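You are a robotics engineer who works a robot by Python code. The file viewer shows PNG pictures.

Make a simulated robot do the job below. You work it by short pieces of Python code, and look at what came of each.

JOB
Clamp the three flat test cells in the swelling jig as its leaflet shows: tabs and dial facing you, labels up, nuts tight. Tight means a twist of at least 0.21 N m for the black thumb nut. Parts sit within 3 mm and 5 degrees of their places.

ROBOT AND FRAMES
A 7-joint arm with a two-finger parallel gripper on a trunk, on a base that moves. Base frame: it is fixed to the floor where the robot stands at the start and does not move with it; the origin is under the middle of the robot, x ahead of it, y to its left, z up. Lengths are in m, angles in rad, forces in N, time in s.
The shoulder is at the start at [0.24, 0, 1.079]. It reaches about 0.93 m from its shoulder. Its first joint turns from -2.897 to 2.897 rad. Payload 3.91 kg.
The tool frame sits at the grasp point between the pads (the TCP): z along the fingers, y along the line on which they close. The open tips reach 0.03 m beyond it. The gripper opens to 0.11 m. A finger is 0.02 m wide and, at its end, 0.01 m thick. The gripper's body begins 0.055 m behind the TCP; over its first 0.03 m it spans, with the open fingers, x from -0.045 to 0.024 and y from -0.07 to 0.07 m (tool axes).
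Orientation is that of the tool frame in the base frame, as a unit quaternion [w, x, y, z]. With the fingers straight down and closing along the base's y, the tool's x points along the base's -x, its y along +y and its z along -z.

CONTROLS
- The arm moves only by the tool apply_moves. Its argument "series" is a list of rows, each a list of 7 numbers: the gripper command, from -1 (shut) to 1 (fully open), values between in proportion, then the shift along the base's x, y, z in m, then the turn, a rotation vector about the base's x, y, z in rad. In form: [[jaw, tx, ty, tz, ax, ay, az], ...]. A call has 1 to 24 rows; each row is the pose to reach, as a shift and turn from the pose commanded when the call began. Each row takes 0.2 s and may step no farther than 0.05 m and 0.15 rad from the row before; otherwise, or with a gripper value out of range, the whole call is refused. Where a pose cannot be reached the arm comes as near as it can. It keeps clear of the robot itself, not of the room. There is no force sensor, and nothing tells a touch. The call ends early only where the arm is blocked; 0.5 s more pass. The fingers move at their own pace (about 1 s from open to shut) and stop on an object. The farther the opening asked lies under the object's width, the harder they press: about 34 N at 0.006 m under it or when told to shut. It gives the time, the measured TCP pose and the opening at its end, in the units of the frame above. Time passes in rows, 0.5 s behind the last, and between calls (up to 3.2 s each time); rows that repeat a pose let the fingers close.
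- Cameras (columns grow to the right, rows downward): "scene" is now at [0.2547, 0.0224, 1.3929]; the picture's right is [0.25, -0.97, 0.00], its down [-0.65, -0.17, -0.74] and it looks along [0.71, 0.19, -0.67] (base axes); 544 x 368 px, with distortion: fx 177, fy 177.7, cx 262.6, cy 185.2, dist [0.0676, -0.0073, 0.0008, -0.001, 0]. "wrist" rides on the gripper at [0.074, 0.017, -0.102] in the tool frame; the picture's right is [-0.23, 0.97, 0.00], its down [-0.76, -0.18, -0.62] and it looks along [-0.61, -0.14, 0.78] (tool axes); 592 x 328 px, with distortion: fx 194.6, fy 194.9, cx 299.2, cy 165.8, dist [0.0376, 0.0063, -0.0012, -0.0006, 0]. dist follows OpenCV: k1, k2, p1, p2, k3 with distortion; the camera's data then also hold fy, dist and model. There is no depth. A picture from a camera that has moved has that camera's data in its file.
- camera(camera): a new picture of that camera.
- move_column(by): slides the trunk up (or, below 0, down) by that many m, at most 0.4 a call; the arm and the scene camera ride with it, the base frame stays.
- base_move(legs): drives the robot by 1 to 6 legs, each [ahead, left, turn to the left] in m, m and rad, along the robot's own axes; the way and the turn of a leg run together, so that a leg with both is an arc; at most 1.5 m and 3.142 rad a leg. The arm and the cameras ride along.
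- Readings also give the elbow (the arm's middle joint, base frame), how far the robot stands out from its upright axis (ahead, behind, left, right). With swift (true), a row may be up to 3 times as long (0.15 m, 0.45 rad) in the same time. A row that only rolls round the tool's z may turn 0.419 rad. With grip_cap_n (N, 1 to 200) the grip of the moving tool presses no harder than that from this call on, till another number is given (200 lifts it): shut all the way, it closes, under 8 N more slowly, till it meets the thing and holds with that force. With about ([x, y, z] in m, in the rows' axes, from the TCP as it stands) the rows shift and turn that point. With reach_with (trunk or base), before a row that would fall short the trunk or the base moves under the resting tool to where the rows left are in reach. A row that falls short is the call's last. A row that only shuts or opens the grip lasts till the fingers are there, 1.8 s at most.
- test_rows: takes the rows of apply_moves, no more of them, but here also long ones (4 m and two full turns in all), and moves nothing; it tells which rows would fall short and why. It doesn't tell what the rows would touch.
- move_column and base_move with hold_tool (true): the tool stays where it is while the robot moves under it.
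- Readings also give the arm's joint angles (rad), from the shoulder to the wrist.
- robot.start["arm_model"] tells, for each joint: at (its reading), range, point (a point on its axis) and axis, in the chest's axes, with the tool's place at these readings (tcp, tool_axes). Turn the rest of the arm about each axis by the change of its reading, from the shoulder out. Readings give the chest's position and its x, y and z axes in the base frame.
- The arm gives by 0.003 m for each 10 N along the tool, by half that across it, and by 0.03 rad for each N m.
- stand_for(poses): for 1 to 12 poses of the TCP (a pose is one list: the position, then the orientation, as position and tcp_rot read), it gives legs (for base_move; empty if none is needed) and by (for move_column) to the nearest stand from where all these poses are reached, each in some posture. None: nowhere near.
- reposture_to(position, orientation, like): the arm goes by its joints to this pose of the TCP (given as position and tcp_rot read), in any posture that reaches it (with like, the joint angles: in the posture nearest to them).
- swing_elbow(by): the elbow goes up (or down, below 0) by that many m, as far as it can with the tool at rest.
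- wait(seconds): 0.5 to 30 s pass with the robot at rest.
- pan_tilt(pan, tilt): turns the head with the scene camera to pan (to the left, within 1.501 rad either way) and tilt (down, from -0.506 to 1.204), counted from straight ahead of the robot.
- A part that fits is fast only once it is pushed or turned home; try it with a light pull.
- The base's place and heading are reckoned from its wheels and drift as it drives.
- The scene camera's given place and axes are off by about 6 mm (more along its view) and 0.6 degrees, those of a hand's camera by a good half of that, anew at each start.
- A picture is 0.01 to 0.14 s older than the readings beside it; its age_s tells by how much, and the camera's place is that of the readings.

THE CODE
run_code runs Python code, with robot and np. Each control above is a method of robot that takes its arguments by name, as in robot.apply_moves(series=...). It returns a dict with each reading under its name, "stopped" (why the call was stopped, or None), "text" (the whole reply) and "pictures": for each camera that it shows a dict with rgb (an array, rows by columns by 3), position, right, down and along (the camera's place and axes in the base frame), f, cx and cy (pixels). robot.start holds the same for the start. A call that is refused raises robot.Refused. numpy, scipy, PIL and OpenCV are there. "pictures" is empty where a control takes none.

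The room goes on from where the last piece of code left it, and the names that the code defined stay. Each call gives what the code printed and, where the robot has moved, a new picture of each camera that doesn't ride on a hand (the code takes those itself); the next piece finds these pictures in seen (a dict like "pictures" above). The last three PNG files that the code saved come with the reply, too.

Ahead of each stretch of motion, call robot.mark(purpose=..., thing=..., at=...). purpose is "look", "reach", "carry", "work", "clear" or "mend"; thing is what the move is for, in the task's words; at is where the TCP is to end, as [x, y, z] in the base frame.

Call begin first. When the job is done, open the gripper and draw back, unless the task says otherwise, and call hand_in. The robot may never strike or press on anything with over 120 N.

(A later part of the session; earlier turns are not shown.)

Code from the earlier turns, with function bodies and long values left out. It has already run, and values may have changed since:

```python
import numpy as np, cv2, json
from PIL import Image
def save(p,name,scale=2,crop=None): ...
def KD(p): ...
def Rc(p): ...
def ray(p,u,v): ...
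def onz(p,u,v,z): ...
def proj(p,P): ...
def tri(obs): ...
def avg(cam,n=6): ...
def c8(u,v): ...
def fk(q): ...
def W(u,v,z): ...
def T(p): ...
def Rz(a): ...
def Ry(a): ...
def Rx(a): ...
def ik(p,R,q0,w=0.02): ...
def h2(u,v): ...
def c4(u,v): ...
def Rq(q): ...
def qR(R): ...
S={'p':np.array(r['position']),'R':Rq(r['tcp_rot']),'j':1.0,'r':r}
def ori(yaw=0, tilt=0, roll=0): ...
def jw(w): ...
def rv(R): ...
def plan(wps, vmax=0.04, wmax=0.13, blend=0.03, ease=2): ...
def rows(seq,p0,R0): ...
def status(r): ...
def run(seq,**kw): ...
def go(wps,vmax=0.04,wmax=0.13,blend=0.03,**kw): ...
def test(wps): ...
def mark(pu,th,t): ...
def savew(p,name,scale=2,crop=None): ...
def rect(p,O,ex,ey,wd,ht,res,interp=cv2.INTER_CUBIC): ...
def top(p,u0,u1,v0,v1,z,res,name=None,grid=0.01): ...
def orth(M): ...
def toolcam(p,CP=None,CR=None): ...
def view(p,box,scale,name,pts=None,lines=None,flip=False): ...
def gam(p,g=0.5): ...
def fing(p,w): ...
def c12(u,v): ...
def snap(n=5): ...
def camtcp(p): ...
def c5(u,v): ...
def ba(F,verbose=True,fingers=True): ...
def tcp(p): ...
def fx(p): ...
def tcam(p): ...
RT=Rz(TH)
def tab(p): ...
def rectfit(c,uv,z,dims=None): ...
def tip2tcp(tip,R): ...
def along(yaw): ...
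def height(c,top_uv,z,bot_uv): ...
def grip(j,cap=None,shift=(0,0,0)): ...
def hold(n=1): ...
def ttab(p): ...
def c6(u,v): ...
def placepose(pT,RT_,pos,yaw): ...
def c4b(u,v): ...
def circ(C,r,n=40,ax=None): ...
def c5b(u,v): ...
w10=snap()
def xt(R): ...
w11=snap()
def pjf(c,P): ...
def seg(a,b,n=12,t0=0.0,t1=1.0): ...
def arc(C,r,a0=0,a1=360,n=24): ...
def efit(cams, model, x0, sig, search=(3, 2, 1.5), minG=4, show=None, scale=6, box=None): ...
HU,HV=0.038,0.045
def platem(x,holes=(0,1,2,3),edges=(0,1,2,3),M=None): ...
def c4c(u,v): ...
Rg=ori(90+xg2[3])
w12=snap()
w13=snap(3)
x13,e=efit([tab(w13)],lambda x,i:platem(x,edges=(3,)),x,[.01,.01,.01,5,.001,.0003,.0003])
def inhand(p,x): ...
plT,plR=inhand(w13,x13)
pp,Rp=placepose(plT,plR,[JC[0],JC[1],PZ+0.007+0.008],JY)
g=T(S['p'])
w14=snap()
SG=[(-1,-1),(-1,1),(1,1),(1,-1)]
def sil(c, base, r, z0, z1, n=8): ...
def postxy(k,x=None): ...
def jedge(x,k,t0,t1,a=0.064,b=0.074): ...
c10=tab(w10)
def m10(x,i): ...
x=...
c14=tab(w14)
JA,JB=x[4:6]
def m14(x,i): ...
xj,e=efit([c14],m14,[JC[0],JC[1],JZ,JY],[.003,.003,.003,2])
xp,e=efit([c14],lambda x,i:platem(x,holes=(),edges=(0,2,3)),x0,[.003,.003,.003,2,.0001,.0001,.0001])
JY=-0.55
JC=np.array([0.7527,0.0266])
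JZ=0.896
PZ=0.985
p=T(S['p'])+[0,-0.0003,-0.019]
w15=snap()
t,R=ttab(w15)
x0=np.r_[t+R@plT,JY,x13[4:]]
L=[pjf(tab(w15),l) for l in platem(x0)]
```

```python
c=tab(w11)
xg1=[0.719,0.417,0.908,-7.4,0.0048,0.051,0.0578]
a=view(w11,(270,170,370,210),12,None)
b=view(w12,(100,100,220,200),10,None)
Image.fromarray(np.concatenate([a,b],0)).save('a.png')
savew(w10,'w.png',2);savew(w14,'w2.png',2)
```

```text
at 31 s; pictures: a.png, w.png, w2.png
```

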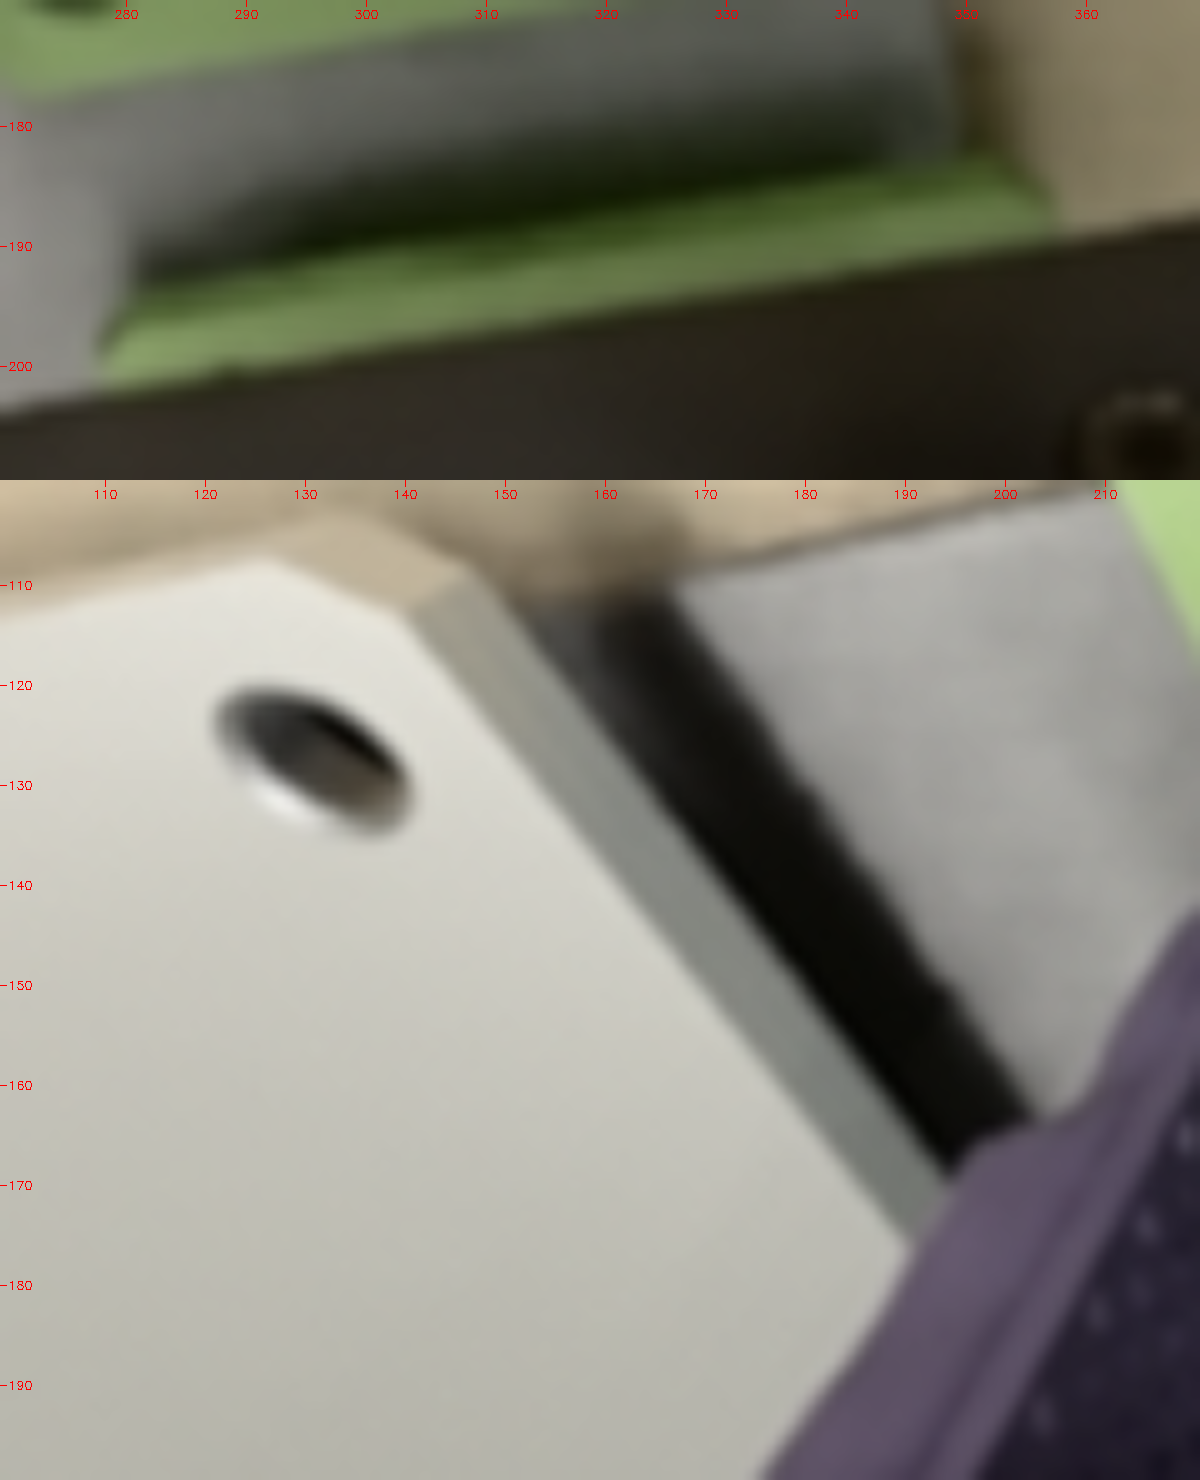

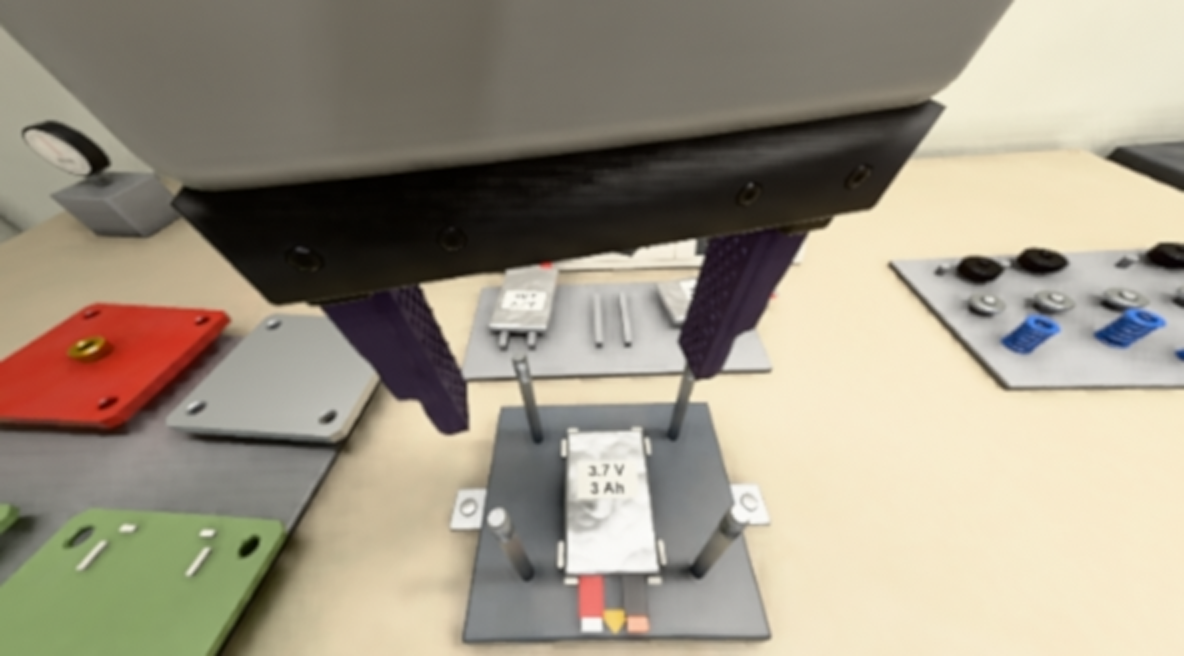

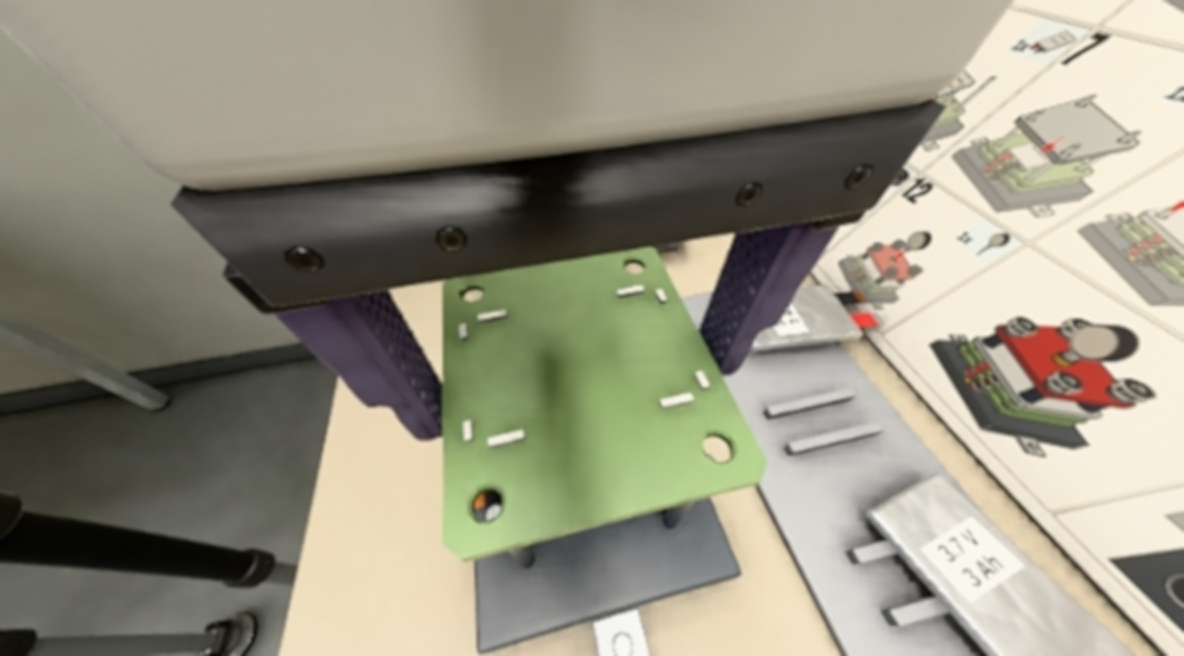

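```python
p=T(S['p'])+[0.0008,0,-0.0730]
go([(p+[0,0,0.01],Rp,-1),(p,Rp,-1)],vmax=[0.02,0.006])
w16=snap();t,R=ttab(w16);x0=np.r_[t+R@plT,JY,x13[4:]];print(x0)
L=[pjf(tab(w16),l) for l in platem(x0)]
view(w16,(130,0,470,210),4,'a.png',lines=L);
```

```text
t 32.1 T [0.754  0.0189 0.9319] err mm [-1.4 -0.1  0.7] rot [ 0.12  0.09 -0.03] w 0.1019 q [-1.169, 1.773, 1.642, 2.246, 1.454, 1.398, 0.524] stop None
[ 0.7533  0.0268  0.9071 -0.55    0.0048  0.051   0.0574]
at 32 s; pictures: scene, a.png
```

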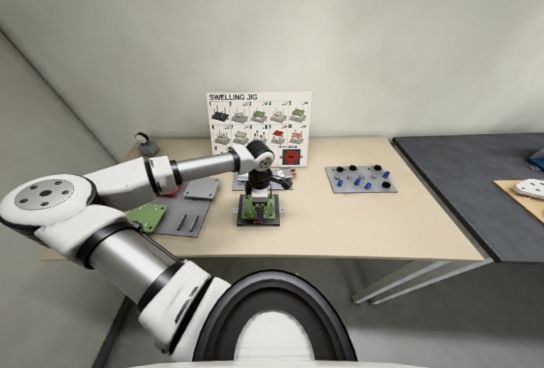

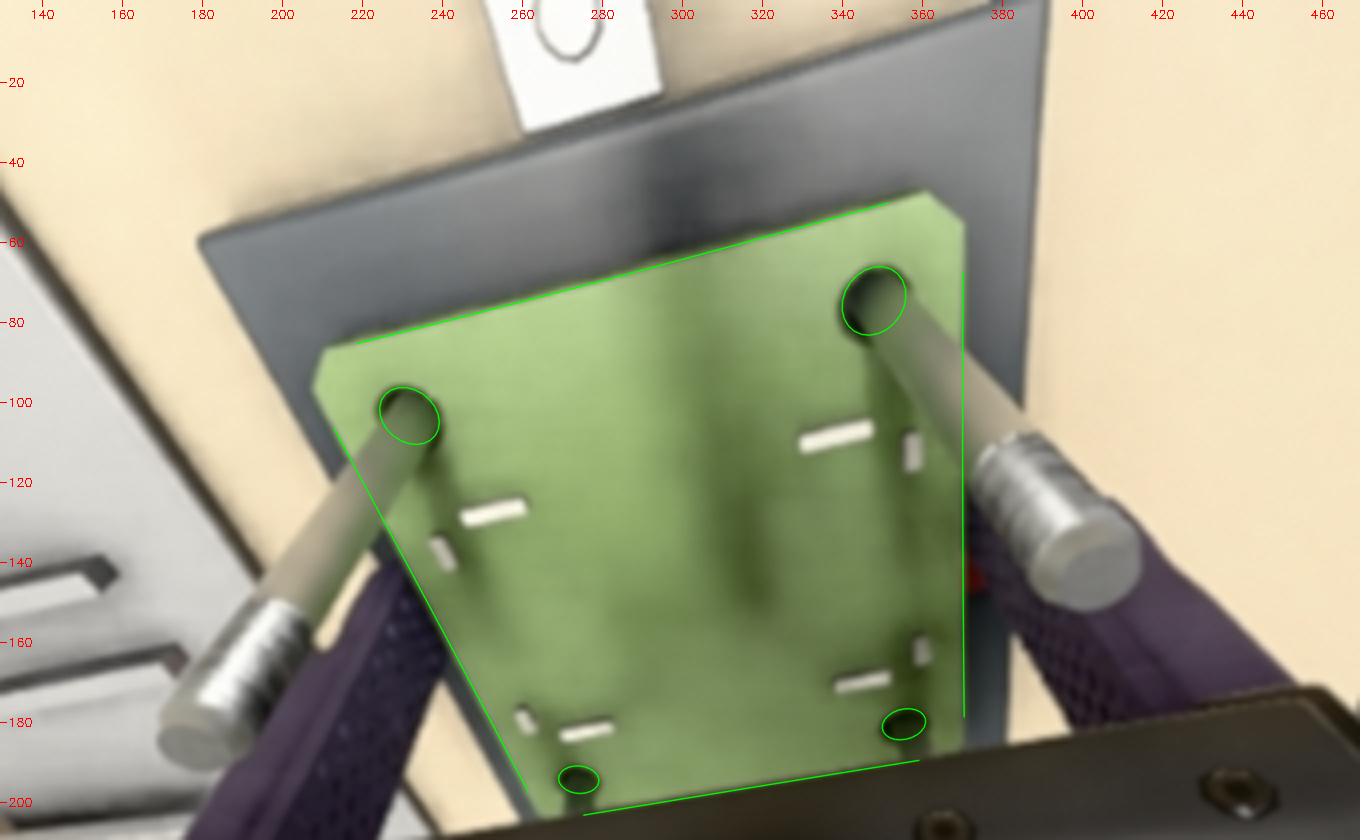

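```python
p=T(S['p'])
mark('clear','first green plate',p+[0,0,0.10])
grip(1)
go([(p+[0,0,0.10],Rp,1)],vmax=0.04)
w17=snap(4)
Rg=ori(100.8);g=np.array([0.9228,-0.0718,0.965])
mark('reach','second test cell',g-[0,0,0.038])
go([((0.86,-0.04,1.035),ori(97),jw(0.08)),(g+[0.0015,0,0],Rg,jw(0.066))],blend=0.05)
w18=snap();print(ttab(w18)[0])
view(w17,(170,0,430,215),4,'b.png');
view(w18,(170,0,430,215),5,'a.png');
```

```text
t 32.7 T [0.7544 0.0198 0.9311] err mm [-0.9  0.7 -0.1] rot [ 0.12  0.09 -0.03] w 0.1099 q [-1.168, 1.773, 1.644, 2.244, 1.456, 1.396, 0.524] stop None
t 33.9 T [0.7544 0.0208 1.0305] err mm [-0.9  1.8 -0.7] rot [ 0.12  0.09 -0.03] w 0.1099 q [-1.211, 1.883, 1.407, 2.199, 1.223, 1.524, 0.578] stop None
t 35.6 T [ 0.9244 -0.0721  0.9656] err mm [ 0.1 -0.3  0.6] rot [0.1  0.35 0.06] w 0.0656 q [-0.67, 1.794, 1.679, 1.604, 1.346, 1.464, 0.473] stop None
[ 0.9232 -0.0721  0.9652]
at 36 s; pictures: scene, b.png, a.png
```

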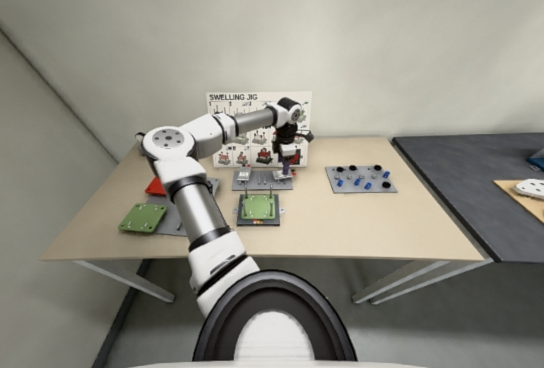

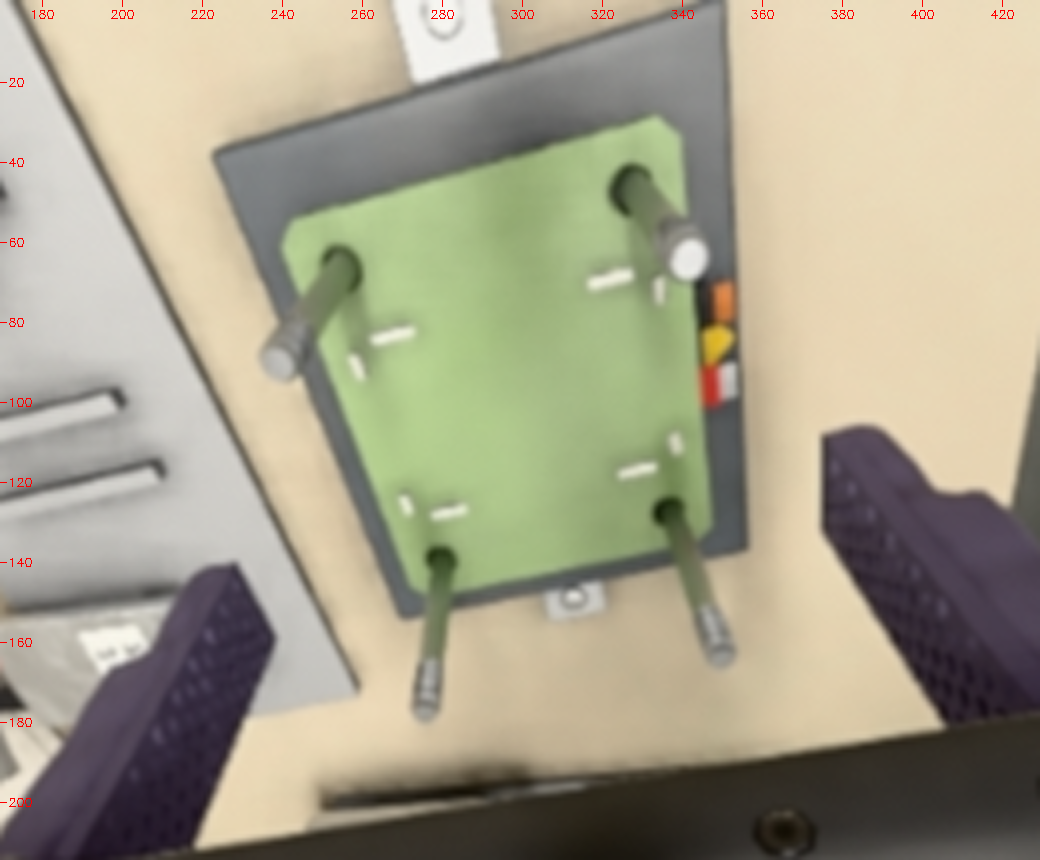

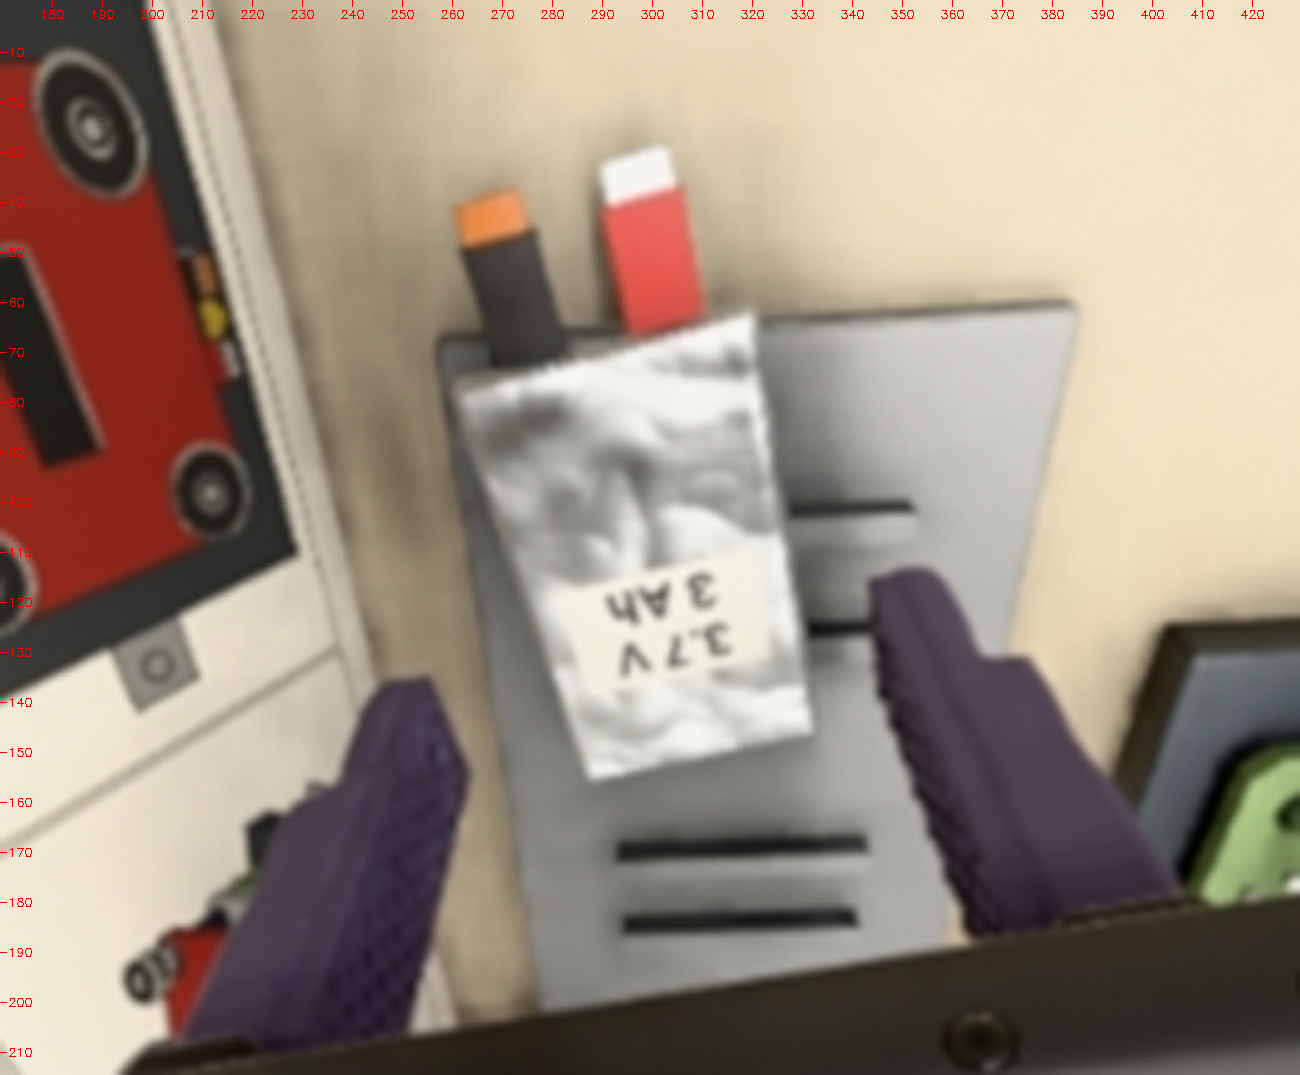

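```python
x,e=efit([tab(w17)],lambda x,i:platem(x,holes=()),[JC[0],JC[1],0.907,JY,.0048,.051,.0578],[.003,.003,.003,2,.0001,.0001,.0001]);print('plate1',x,e)
def cellm(x,edges=(0,1,2,3),a=0.039,b=0.024):
    R=Rz(np.radians(x[3]));L=[]
    for k in edges: p,q=SG[k],SG[(k+1)%4];L.append(seg((p[0]*a,p[1]*b,0),(q[0]*a,q[1]*b,0),20,0.05,0.95))
    return [l@R.T+x[:3] for l in L]
for z in (0.901,0.902,0.903): print(rectfit(tab(w18),[c5(460,397),c5(754,318),c5(812,732),c5(592,780)],z))
xc,e=efit([tab(w18)],lambda x,i:cellm(x),[0.9228,-0.0718,0.902,100.8],[.004,.004,.001,3],show='a.png');print(xc,e)
Rg=ori(xc[3]);g=np.array([xc[0],xc[1],0.9268])
off=T(S['p'])-ttab(w18)[0];print(off)
go([(g+off+[0,0,0.012],Rg,jw(0.062)),(g+off,Rg,jw(0.062))],vmax=[0.02,0.008])
w19=snap();print(ttab(w19)[0]-g)
view(w19,(190,0,400,205),5,'b.png');
```

```text
plate1 [ 0.754   0.0272  0.9093 -0.5596  0.0048  0.051   0.0578] (74, 0.1)
(array([  0.9217,  -0.0726, 101.0846,   0.0774,   0.0473]), np.float64(0.0005055463889021006))
(array([  0.9217,  -0.0731, 101.0846,   0.0769,   0.047 ]), np.float64(0.0005025251318587776))
(array([  0.9217,  -0.0735, 101.0846,   0.0764,   0.0467]), np.float64(0.0004995038771298255))
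[  0.922   -0.0727   0.9006 101.6368] (80, 0.19)
[ 0.0011  0.0003 -0.0002]
t 36.7 T [ 0.9214 -0.0704  0.9267] err mm [-1.7  1.9  0.1] rot [ 0.06  0.09 -0.2 ] w 0.0619 q [-0.67, 1.747, 1.73, 1.625, 1.4, 1.408, 0.447] stop None
[-0.0005  0.0013  0.0006]
at 37 s; pictures: scene, a.png, b.png
```

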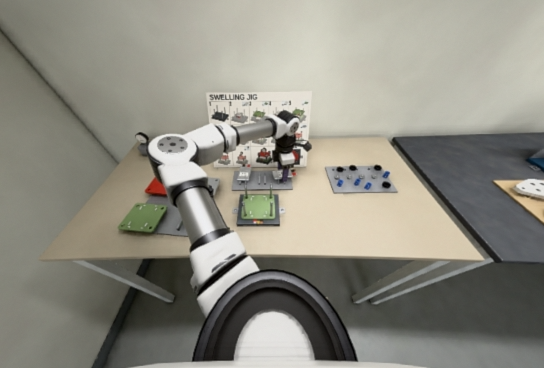

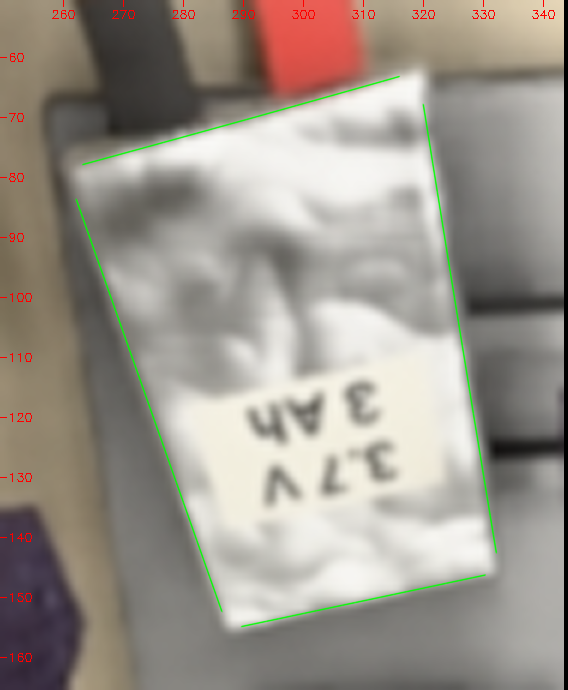

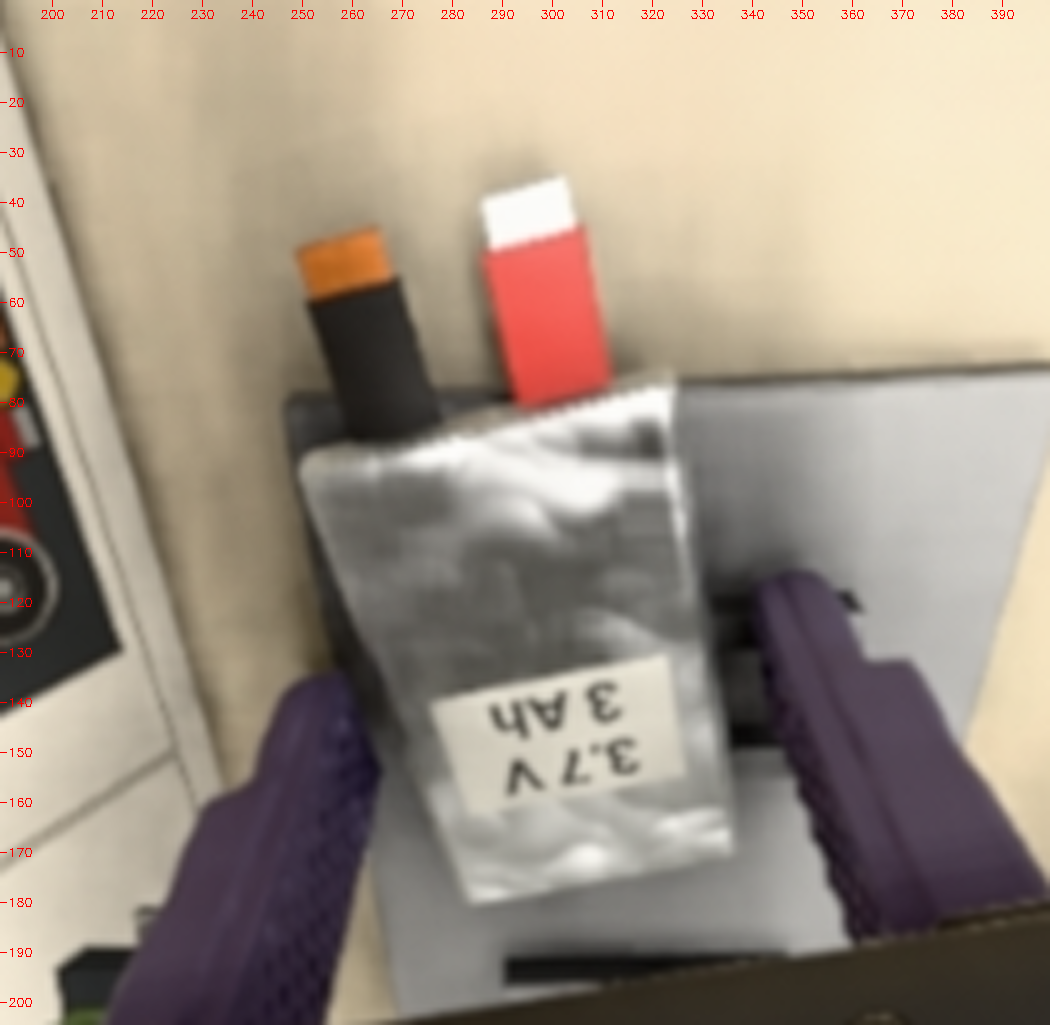

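```python
grip(-1,18,(0.0002,0,-0.0008))
w20=snap(3)
xc,e=efit([tab(w20)],lambda x,i:cellm(x),[0.922,-0.0727,0.9015,101.4],[.004,.004,.001,3]);print(xc,e)
cellT,cellR=inhand(w20,xc);print(cellT)
ZP1=0.9083
pp,Rp=placepose(cellT,cellR,[JC[0]+0.0005,JC[1]+0.0002,ZP1+0.0067],JY);print(pp)
g=T(S['p'])
mark('carry','second test cell',pp)
off=np.array([0.0015,0,0])
go([(g+[0,0,0.03],Rg,-1),((0.87,-0.05,1.035),ori(75),-1),(pp+off+[0,0,0.095],Rp,-1)],vmax=0.04,blend=0.04)
w21=snap(3)
t,R=ttab(w21);xx=np.r_[t+R@cellT,JY];print(xx)
view(w21,(190,0,400,205),4,'b.png',lines=[pjf(tab(w21),l) for l in cellm(xx)]);
```

```text
t 37.9 T [ 0.9223 -0.0725  0.9278] err mm [-1.  -0.1  2. ] rot [-0.03  0.16  0.21] w 0.0496 q [-0.667, 1.747, 1.73, 1.621, 1.4, 1.407, 0.44] stop None
[  0.9226  -0.0722   0.9011 102.5914] (64, 0.25)
[-0.0003 -0.0005  0.0255]
[0.7529 0.0273 0.9405]
t 41.5 T [0.7544 0.0263 1.0354] err mm [-0.  -1.  -0.1] rot [0.06 0.05 0.17] w 0.0496 q [-1.194, 1.724, 1.319, 2.194, 1.3, 1.686, 2.129] stop None
[ 0.7546  0.0263  1.0097 -0.55  ]
at 42 s; pictures: scene, b.png
```

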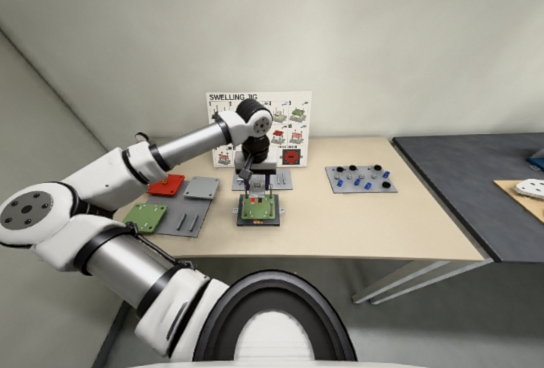

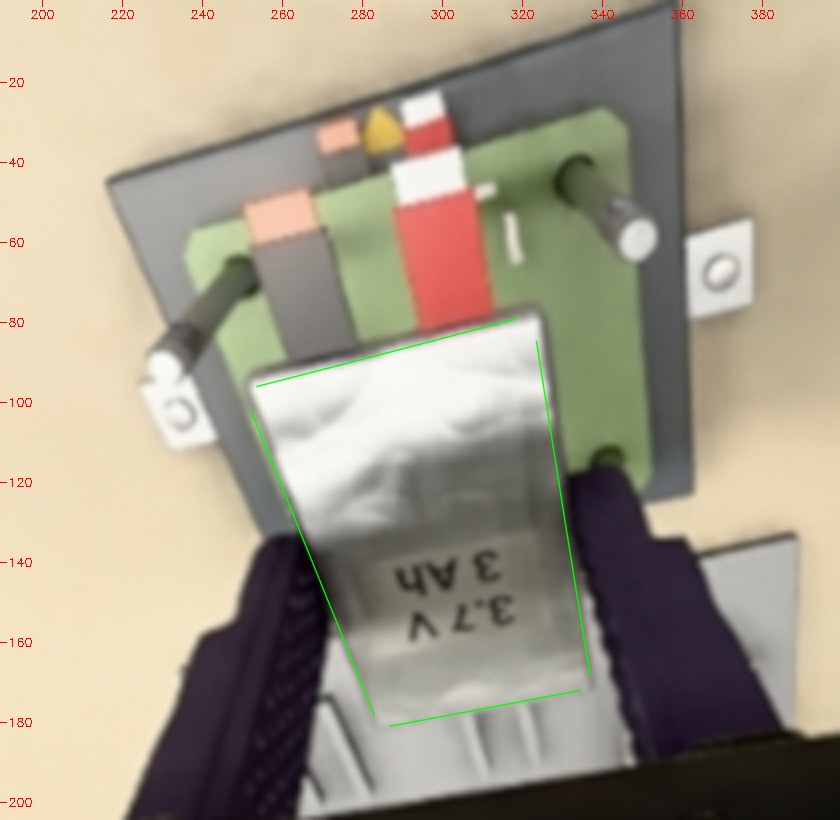

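```python
x,e=efit([tab(w21)],lambda x,i:platem(x,holes=(),edges=())+[seg((-0.051,0.03,0),(-0.051,0.05,0))@Rz(np.radians(x[3])).T+x[:3],seg((-0.051,-0.04,0),(-0.051,-0.05,0))@Rz(np.radians(x[3])).T+x[:3],seg((-0.045,0.0578,0),(0.045,0.0578,0))@Rz(np.radians(x[3])).T+x[:3]],[JC[0],JC[1],0.9083,JY,.0048,.051,.0578],[.003,.003,.0005,2,.0001,.0001,.0001]);print('plate1',x,e)
cellT[1]=0;Rp=ori(JY-0.15)
p=np.array([x[0]+0.0009,x[1]+0.0006,pp[2]+0.005])
go([(p,Rp,-1)],vmax=0.03)
w22=snap(4);t,R=ttab(w22);print(t+R@cellT)
top(fx(w22),0.68,0.82,-0.05,0.10,ZP1+0.001,0.00015,'t.png',0.01);
print(efit([tab(w22)],lambda x,i:cellm(x),np.r_[t+R@cellT,JY],[.004,.004,.0003,3]))
```

```text
plate1 [ 0.7544  0.0268  0.9083 -0.3814  0.0048  0.051   0.0578] (35, 0.1)
t 43.1 T [0.7546 0.0275 0.9435] err mm [-0.8  0.2 -2. ] rot [ 0.37 -0.32  0.03] w 0.0496 q [-1.201, 1.62, 1.531, 2.25, 1.515, 1.574, 2.105] stop None
[0.7546 0.028  0.918 ]
(array([ 0.7528,  0.0293,  0.923 , -1.671 ]), (64, 0.31))
at 43 s; pictures: scene, t.png
```

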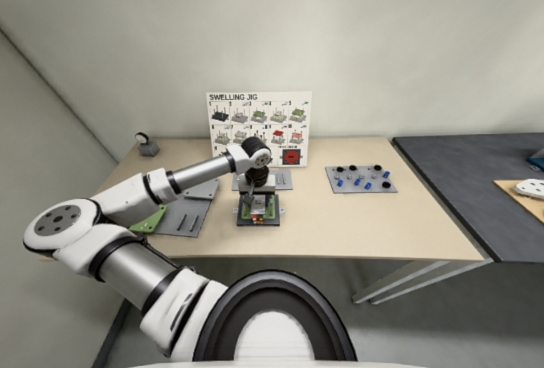

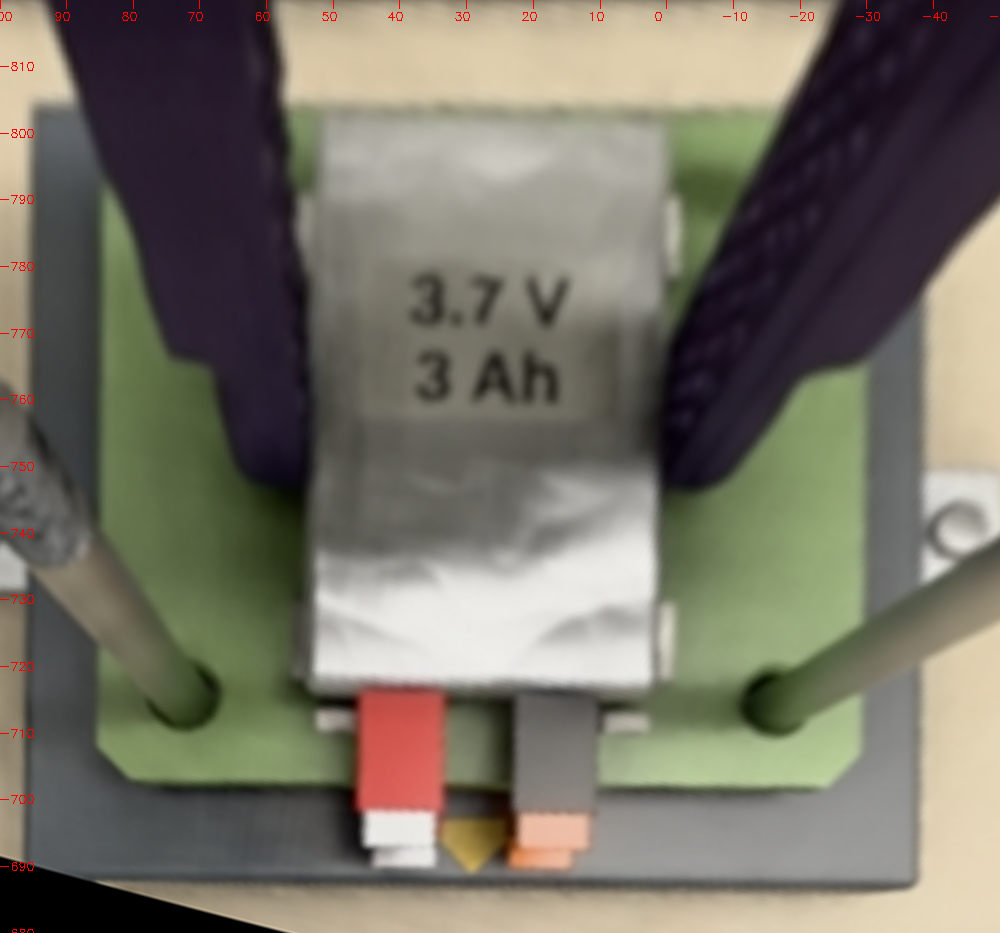

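```python
p=T(S['p'])+[-0.0002,-0.001,-0.0028]
go([(p,Rz(np.radians(0.2))@Rp,-1)],vmax=0.004);Rp=S['R']
mark('clear','second test cell',p+[0,0,0.10])
grip(jw(0.062))
go([(p+[0,0,0.06],Rp,jw(0.064)),(p+[-0.002,0.012,0.10],ori(10),jw(0.08))],vmax=0.04)
w23=snap(4)
top(fx(w23),0.67,0.83,-0.06,0.12,0.914,0.0002,'t.png',0.01);
Rg=ori(82.6);g=np.array([0.7185,0.4175,0.97])+0.008*xt(Rg)
test([(g+[0,0,0.05],Rg,1),(g-[0,0,0.04],Rg,1)])
```

```text
t 43.7 T [0.755  0.0263 0.9419] err mm [-0.1 -0.  -0.8] rot [ 0.37 -0.32 -0.17] w 0.0496 q [-1.197, 1.618, 1.534, 2.25, 1.52, 1.571, 2.101] stop None
t 44.5 T [0.7549 0.0266 0.942 ] err mm [-0.2  0.2 -0.7] rot [-0.2  -0.36 -0.17] w 0.0622 q [-1.203, 1.614, 1.532, 2.25, 1.517, 1.567, 2.107] stop None
t 45.8 T [0.7511 0.0382 1.0421] err mm [-2.  -0.2 -0.6] rot [ 0.06 -0.34  0.2 ] w 0.0801 q [-1.234, 1.745, 1.309, 2.196, 1.279, 1.676, 1.965] stop None
every row is in reach
at 46 s; pictures: scene, t.png
```

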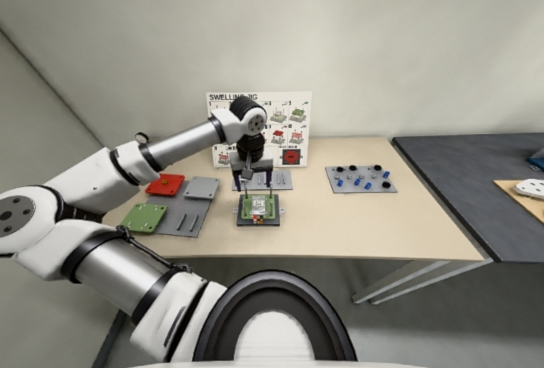

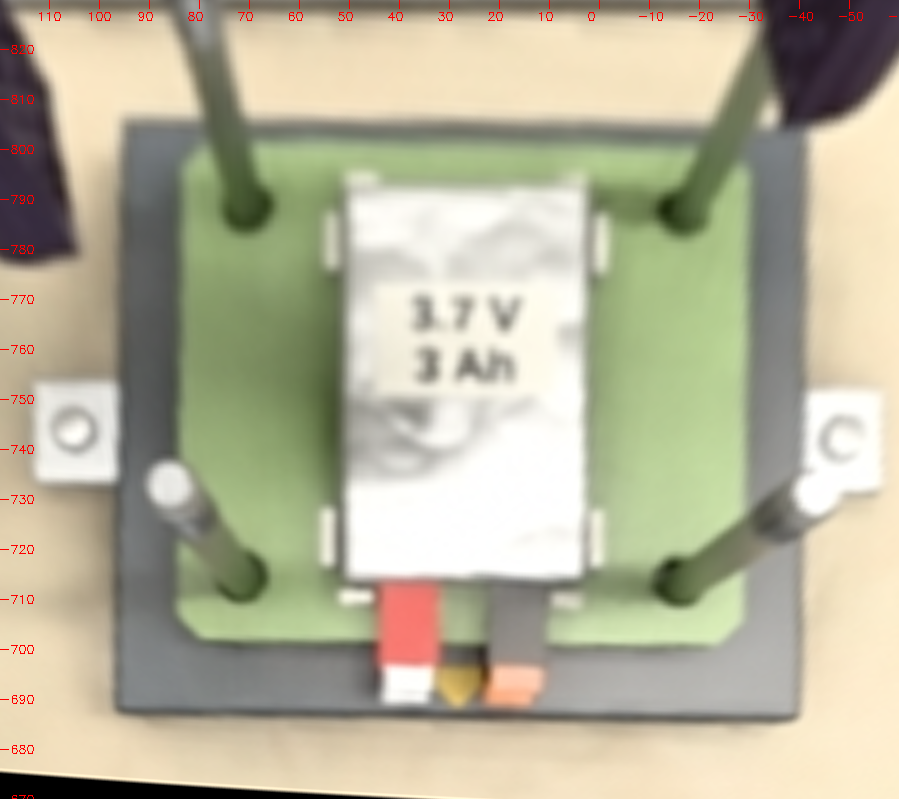

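```python
mark('reach','second green plate',g-[0,0,0.04])
go([((0.725,0.30,1.035),ori(65),1),(g+[0.0015,0,0],Rg,1)],blend=0.06)
w24=snap()
x,e=efit([tab(w24)],lambda x,i:platem(x),[0.7185,0.4175,0.908,-7.4,0.0048,0.051,0.0578],[.01,.01,.003,5,.0003,.0003,.0003],search=(6,4,2,1.5),show='a.png',scale=5);print(x,e)
savew(w24,'w.png',2)
```

```text
t 48.7 T [0.7163 0.41   0.9691] err mm [-2.7  0.4 -0.9] rot [ 0.33 -0.16 -0.16] w 0.1094 q [-1.728, 1.635, 1.511, 1.681, 1.504, 1.621, 1.745] stop None
[ 0.7188  0.417   0.9083 -7.3234  0.0049  0.0511  0.0577] (173, 0.21)
at 49 s; pictures: scene, a.png, w.png
```

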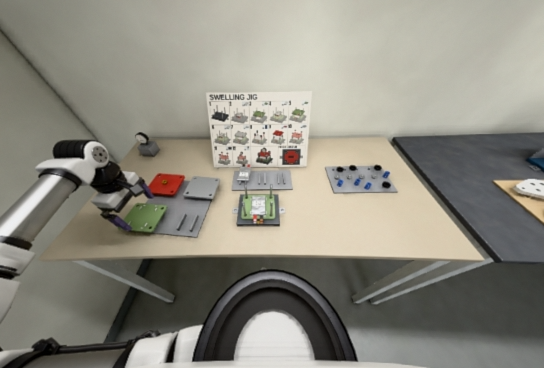

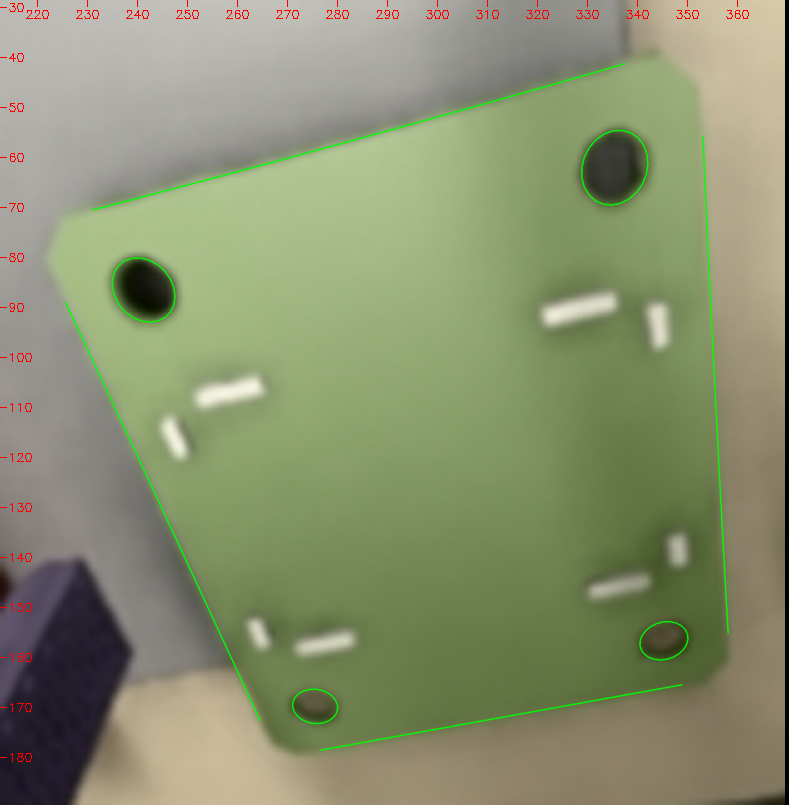

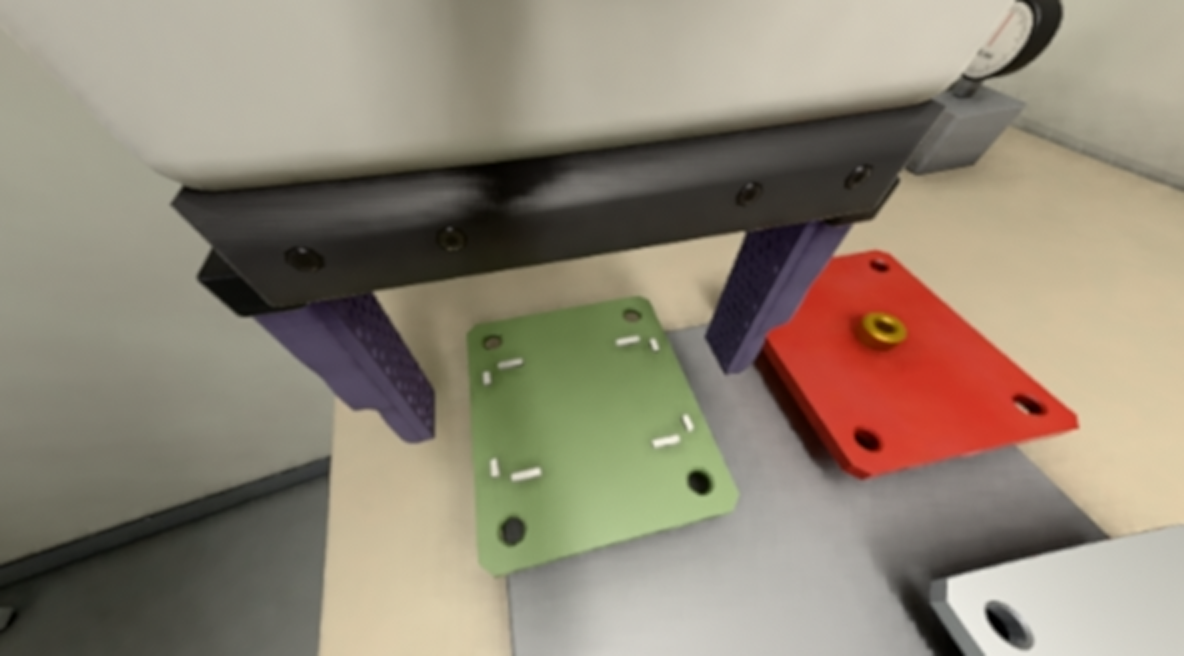

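```python
def grab_plate(x,ztcp,wimg,offx=0.008):
    Rg=ori(90+x[3]);g=np.array([x[0],x[1],ztcp])+offx*xt(Rg)
    off=0.5*(T(S['p'])-ttab(wimg)[0])+0.5*np.array([0.0014,0,0.0]);print('off',off)
    go([(g+off+[0,0,0.015],Rg,1),(g+off,Rg,1)],vmax=[0.02,0.01])
    w=snap(3);d=ttab(w)[0]-g;print('at grasp',d)
    assert np.abs(d).max()<0.0028
    grip(-1,34,(-d[0],0,0))
    w=snap(4)
    x2,e=efit([tab(w)],lambda x,i:platem(x,edges=(3,)),x,[.01,.01,.01,5,.001,.0003,.0003],show='b.png',scale=4);print(x2,e)
    return w,x2,Rg
w25,x25,Rg=grab_plate(x,0.9315,w24)
plT,plR=inhand(w25,x25);print(plT,np.degrees(rv(plR@(RT.T@ori(90)))))
pp,Rp=placepose(plT,plR,[JC[0]+0.0003,JC[1],PZ+0.005+0.008],JY);print(pp)
g=T(S['p'])
mark('carry','second green plate',pp-[0,0,0.08])
go([(g+[0,0,0.05],Rg,-1),((0.725,0.29,1.04),Rp,-1),(pp+[0.0012,0.015,0.008],Rp,-1),(pp+[0.0012,0,0],Rp,-1)],vmax=[0.03,0.04,0.04,0.015])
def check_plate(w,xh,name='a.png'):
    c=tab(w);t,R=ttab(w);M=R@plR
    x0=np.r_[t+R@plT,np.degrees(np.arctan2(M[1,0],M[0,0])),xh[4:]]
    xj,e=efit([c],m14,[JC[0],JC[1],0.8995,JY],[.003,.003,.001,2]);print('jig',xj,e,'plate',x0,'need',xj[:2]-x0[:2],xj[3]-x0[3])
    L=[pjf(c,l) for l in m14(xj,0)+platem(x0)+[arc(postxy(k)+[0,0,PZ],0.003) for k in range(4)]]
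    view(w,(205,0,385,210),5,name,lines=L);return xj,x0
w26=snap();xj,x0=check_plate(w26,x25)
```

```text
off [ 0.0022 -0.0001  0.0004]
t 50.0 T [0.7177 0.4092 0.9328] err mm [-2.3  0.2  0.9] rot [ 0.24 -0.08 -0.07] w 0.1094 q [-1.726, 1.59, 1.564, 1.688, 1.553, 1.574, 1.74] stop None
at grasp [-0.0006  0.0001  0.0005]
t 51.1 T [0.719  0.4093 0.9329] err mm [-1.6  0.4  1. ] rot [ 0.24 -0.08 -0.07] w 0.1016 q [-1.724, 1.59, 1.566, 1.686, 1.553, 1.574, 1.74] stop None
[ 0.7196  0.4169  0.9083 -7.371   0.0048  0.0511  0.0574] (91, 0.2)
[-0.0079  0.0001  0.0243] [ 0.0627  0.1661 -0.1472]
[0.753  0.0187 1.0223]
t 54.4 T [0.7539 0.0187 1.0214] err mm [-0.3  0.1 -0.9] rot [ 0.14  0.26 -0.2 ] w 0.1016 q [-1.203, 1.852, 1.417, 2.208, 1.257, 1.531, 0.567] stop None
jig [ 0.7525  0.0254  0.8993 -0.6474] (41, 0.08) plate [ 0.7533  0.0268  0.9971 -0.8634  0.0048  0.0511  0.0574] need [-0.0008 -0.0013] 0.2159595033574071
at 54 s; pictures: scene, b.png, a.png
```

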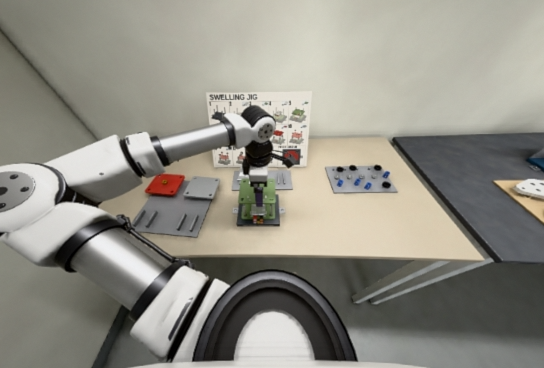

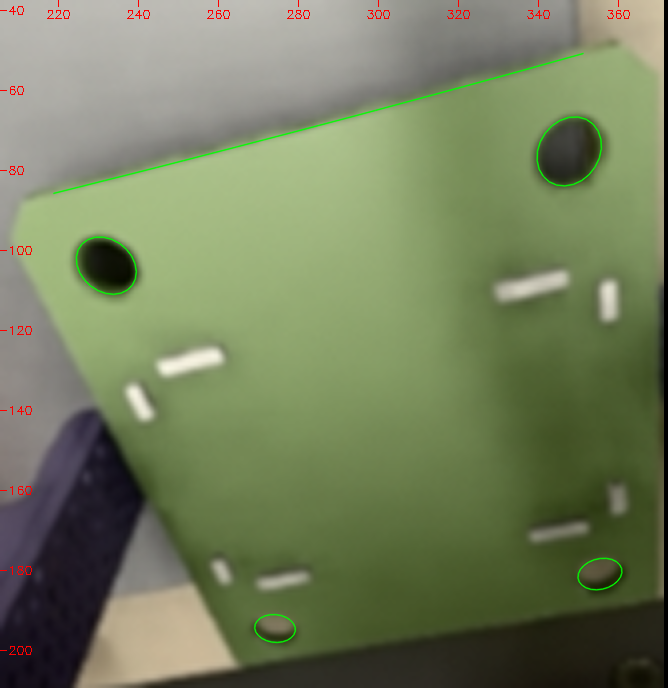

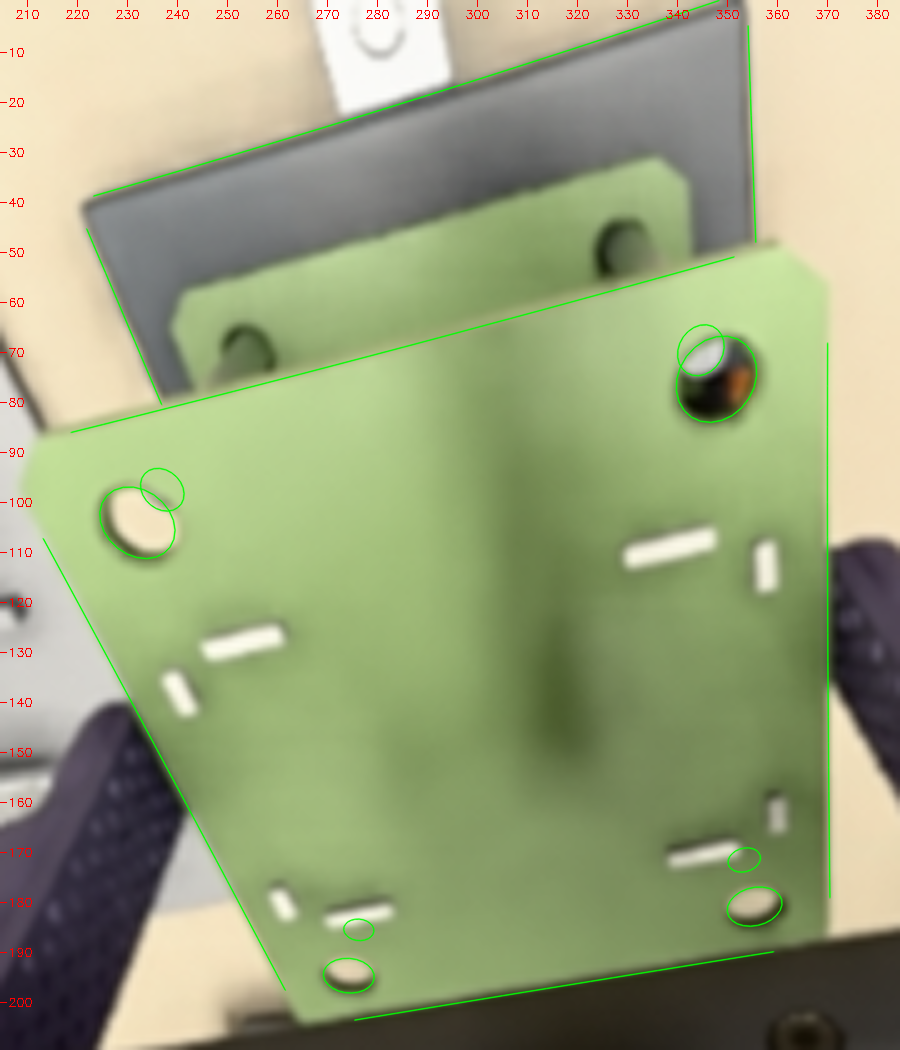

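```python
def thread_plate(du,dv,dyaw,zfinal,th=0.005,zin=0.979):
    global Rp
    Rp=Rz(np.radians(dyaw))@S['R'];p0=T(S['p']);dz=zin-x0[2]
    go([(p0+[du,dv,-0.003],Rp,-1),(p0+[du,dv,dz],Rp,-1)],vmax=0.006,blend=0)
    w=snap(3);t,R=ttab(w);zt=(t+R@plT)[2];print('plate top',zt,t+R@plT)
    xx=np.r_[t+R@plT,JY,x0[4:]];view(w,(205,0,385,210),4,'a.png',lines=[pjf(tab(w),l) for l in platem(xx)])
    assert zt<zin+0.0025
    p=T(S['p']);p[2]+=zfinal-zin;p[0]+=0.0003
    go([(p+[0,0,0.01],Rp,-1),(p,Rp,-1)],vmax=[0.02,0.006])
    w=snap(3);t,R=ttab(w);xx=np.r_[t+R@plT,JY,x0[4:]];print(xx)
    view(w,(130,0,470,210),4,'b.png',lines=[pjf(tab(w),l) for l in platem(xx)]);return w
w27=thread_plate(-0.0004,-0.0008,0.2,0.9198)
```

```text
t 55.6 T [0.7527 0.0187 1.004 ] err mm [-1.1  0.9 -0.2] rot [0.07 0.17 0.08] w 0.1016 q [-1.197, 1.834, 1.459, 2.225, 1.295, 1.504, 0.548] stop None
plate top 0.9791680977971896 [0.7521 0.0264 0.9792]
t 57.2 T [0.7522 0.0173 0.9444] err mm [-2.  -0.6 -0.6] rot [0.07 0.17 0.08] w 0.1016 q [-1.182, 1.761, 1.593, 2.251, 1.436, 1.442, 0.518] stop None
[ 0.7521  0.026   0.9201 -0.55    0.0048  0.0511  0.0574]
at 57 s; pictures: scene, a.png, b.png
```

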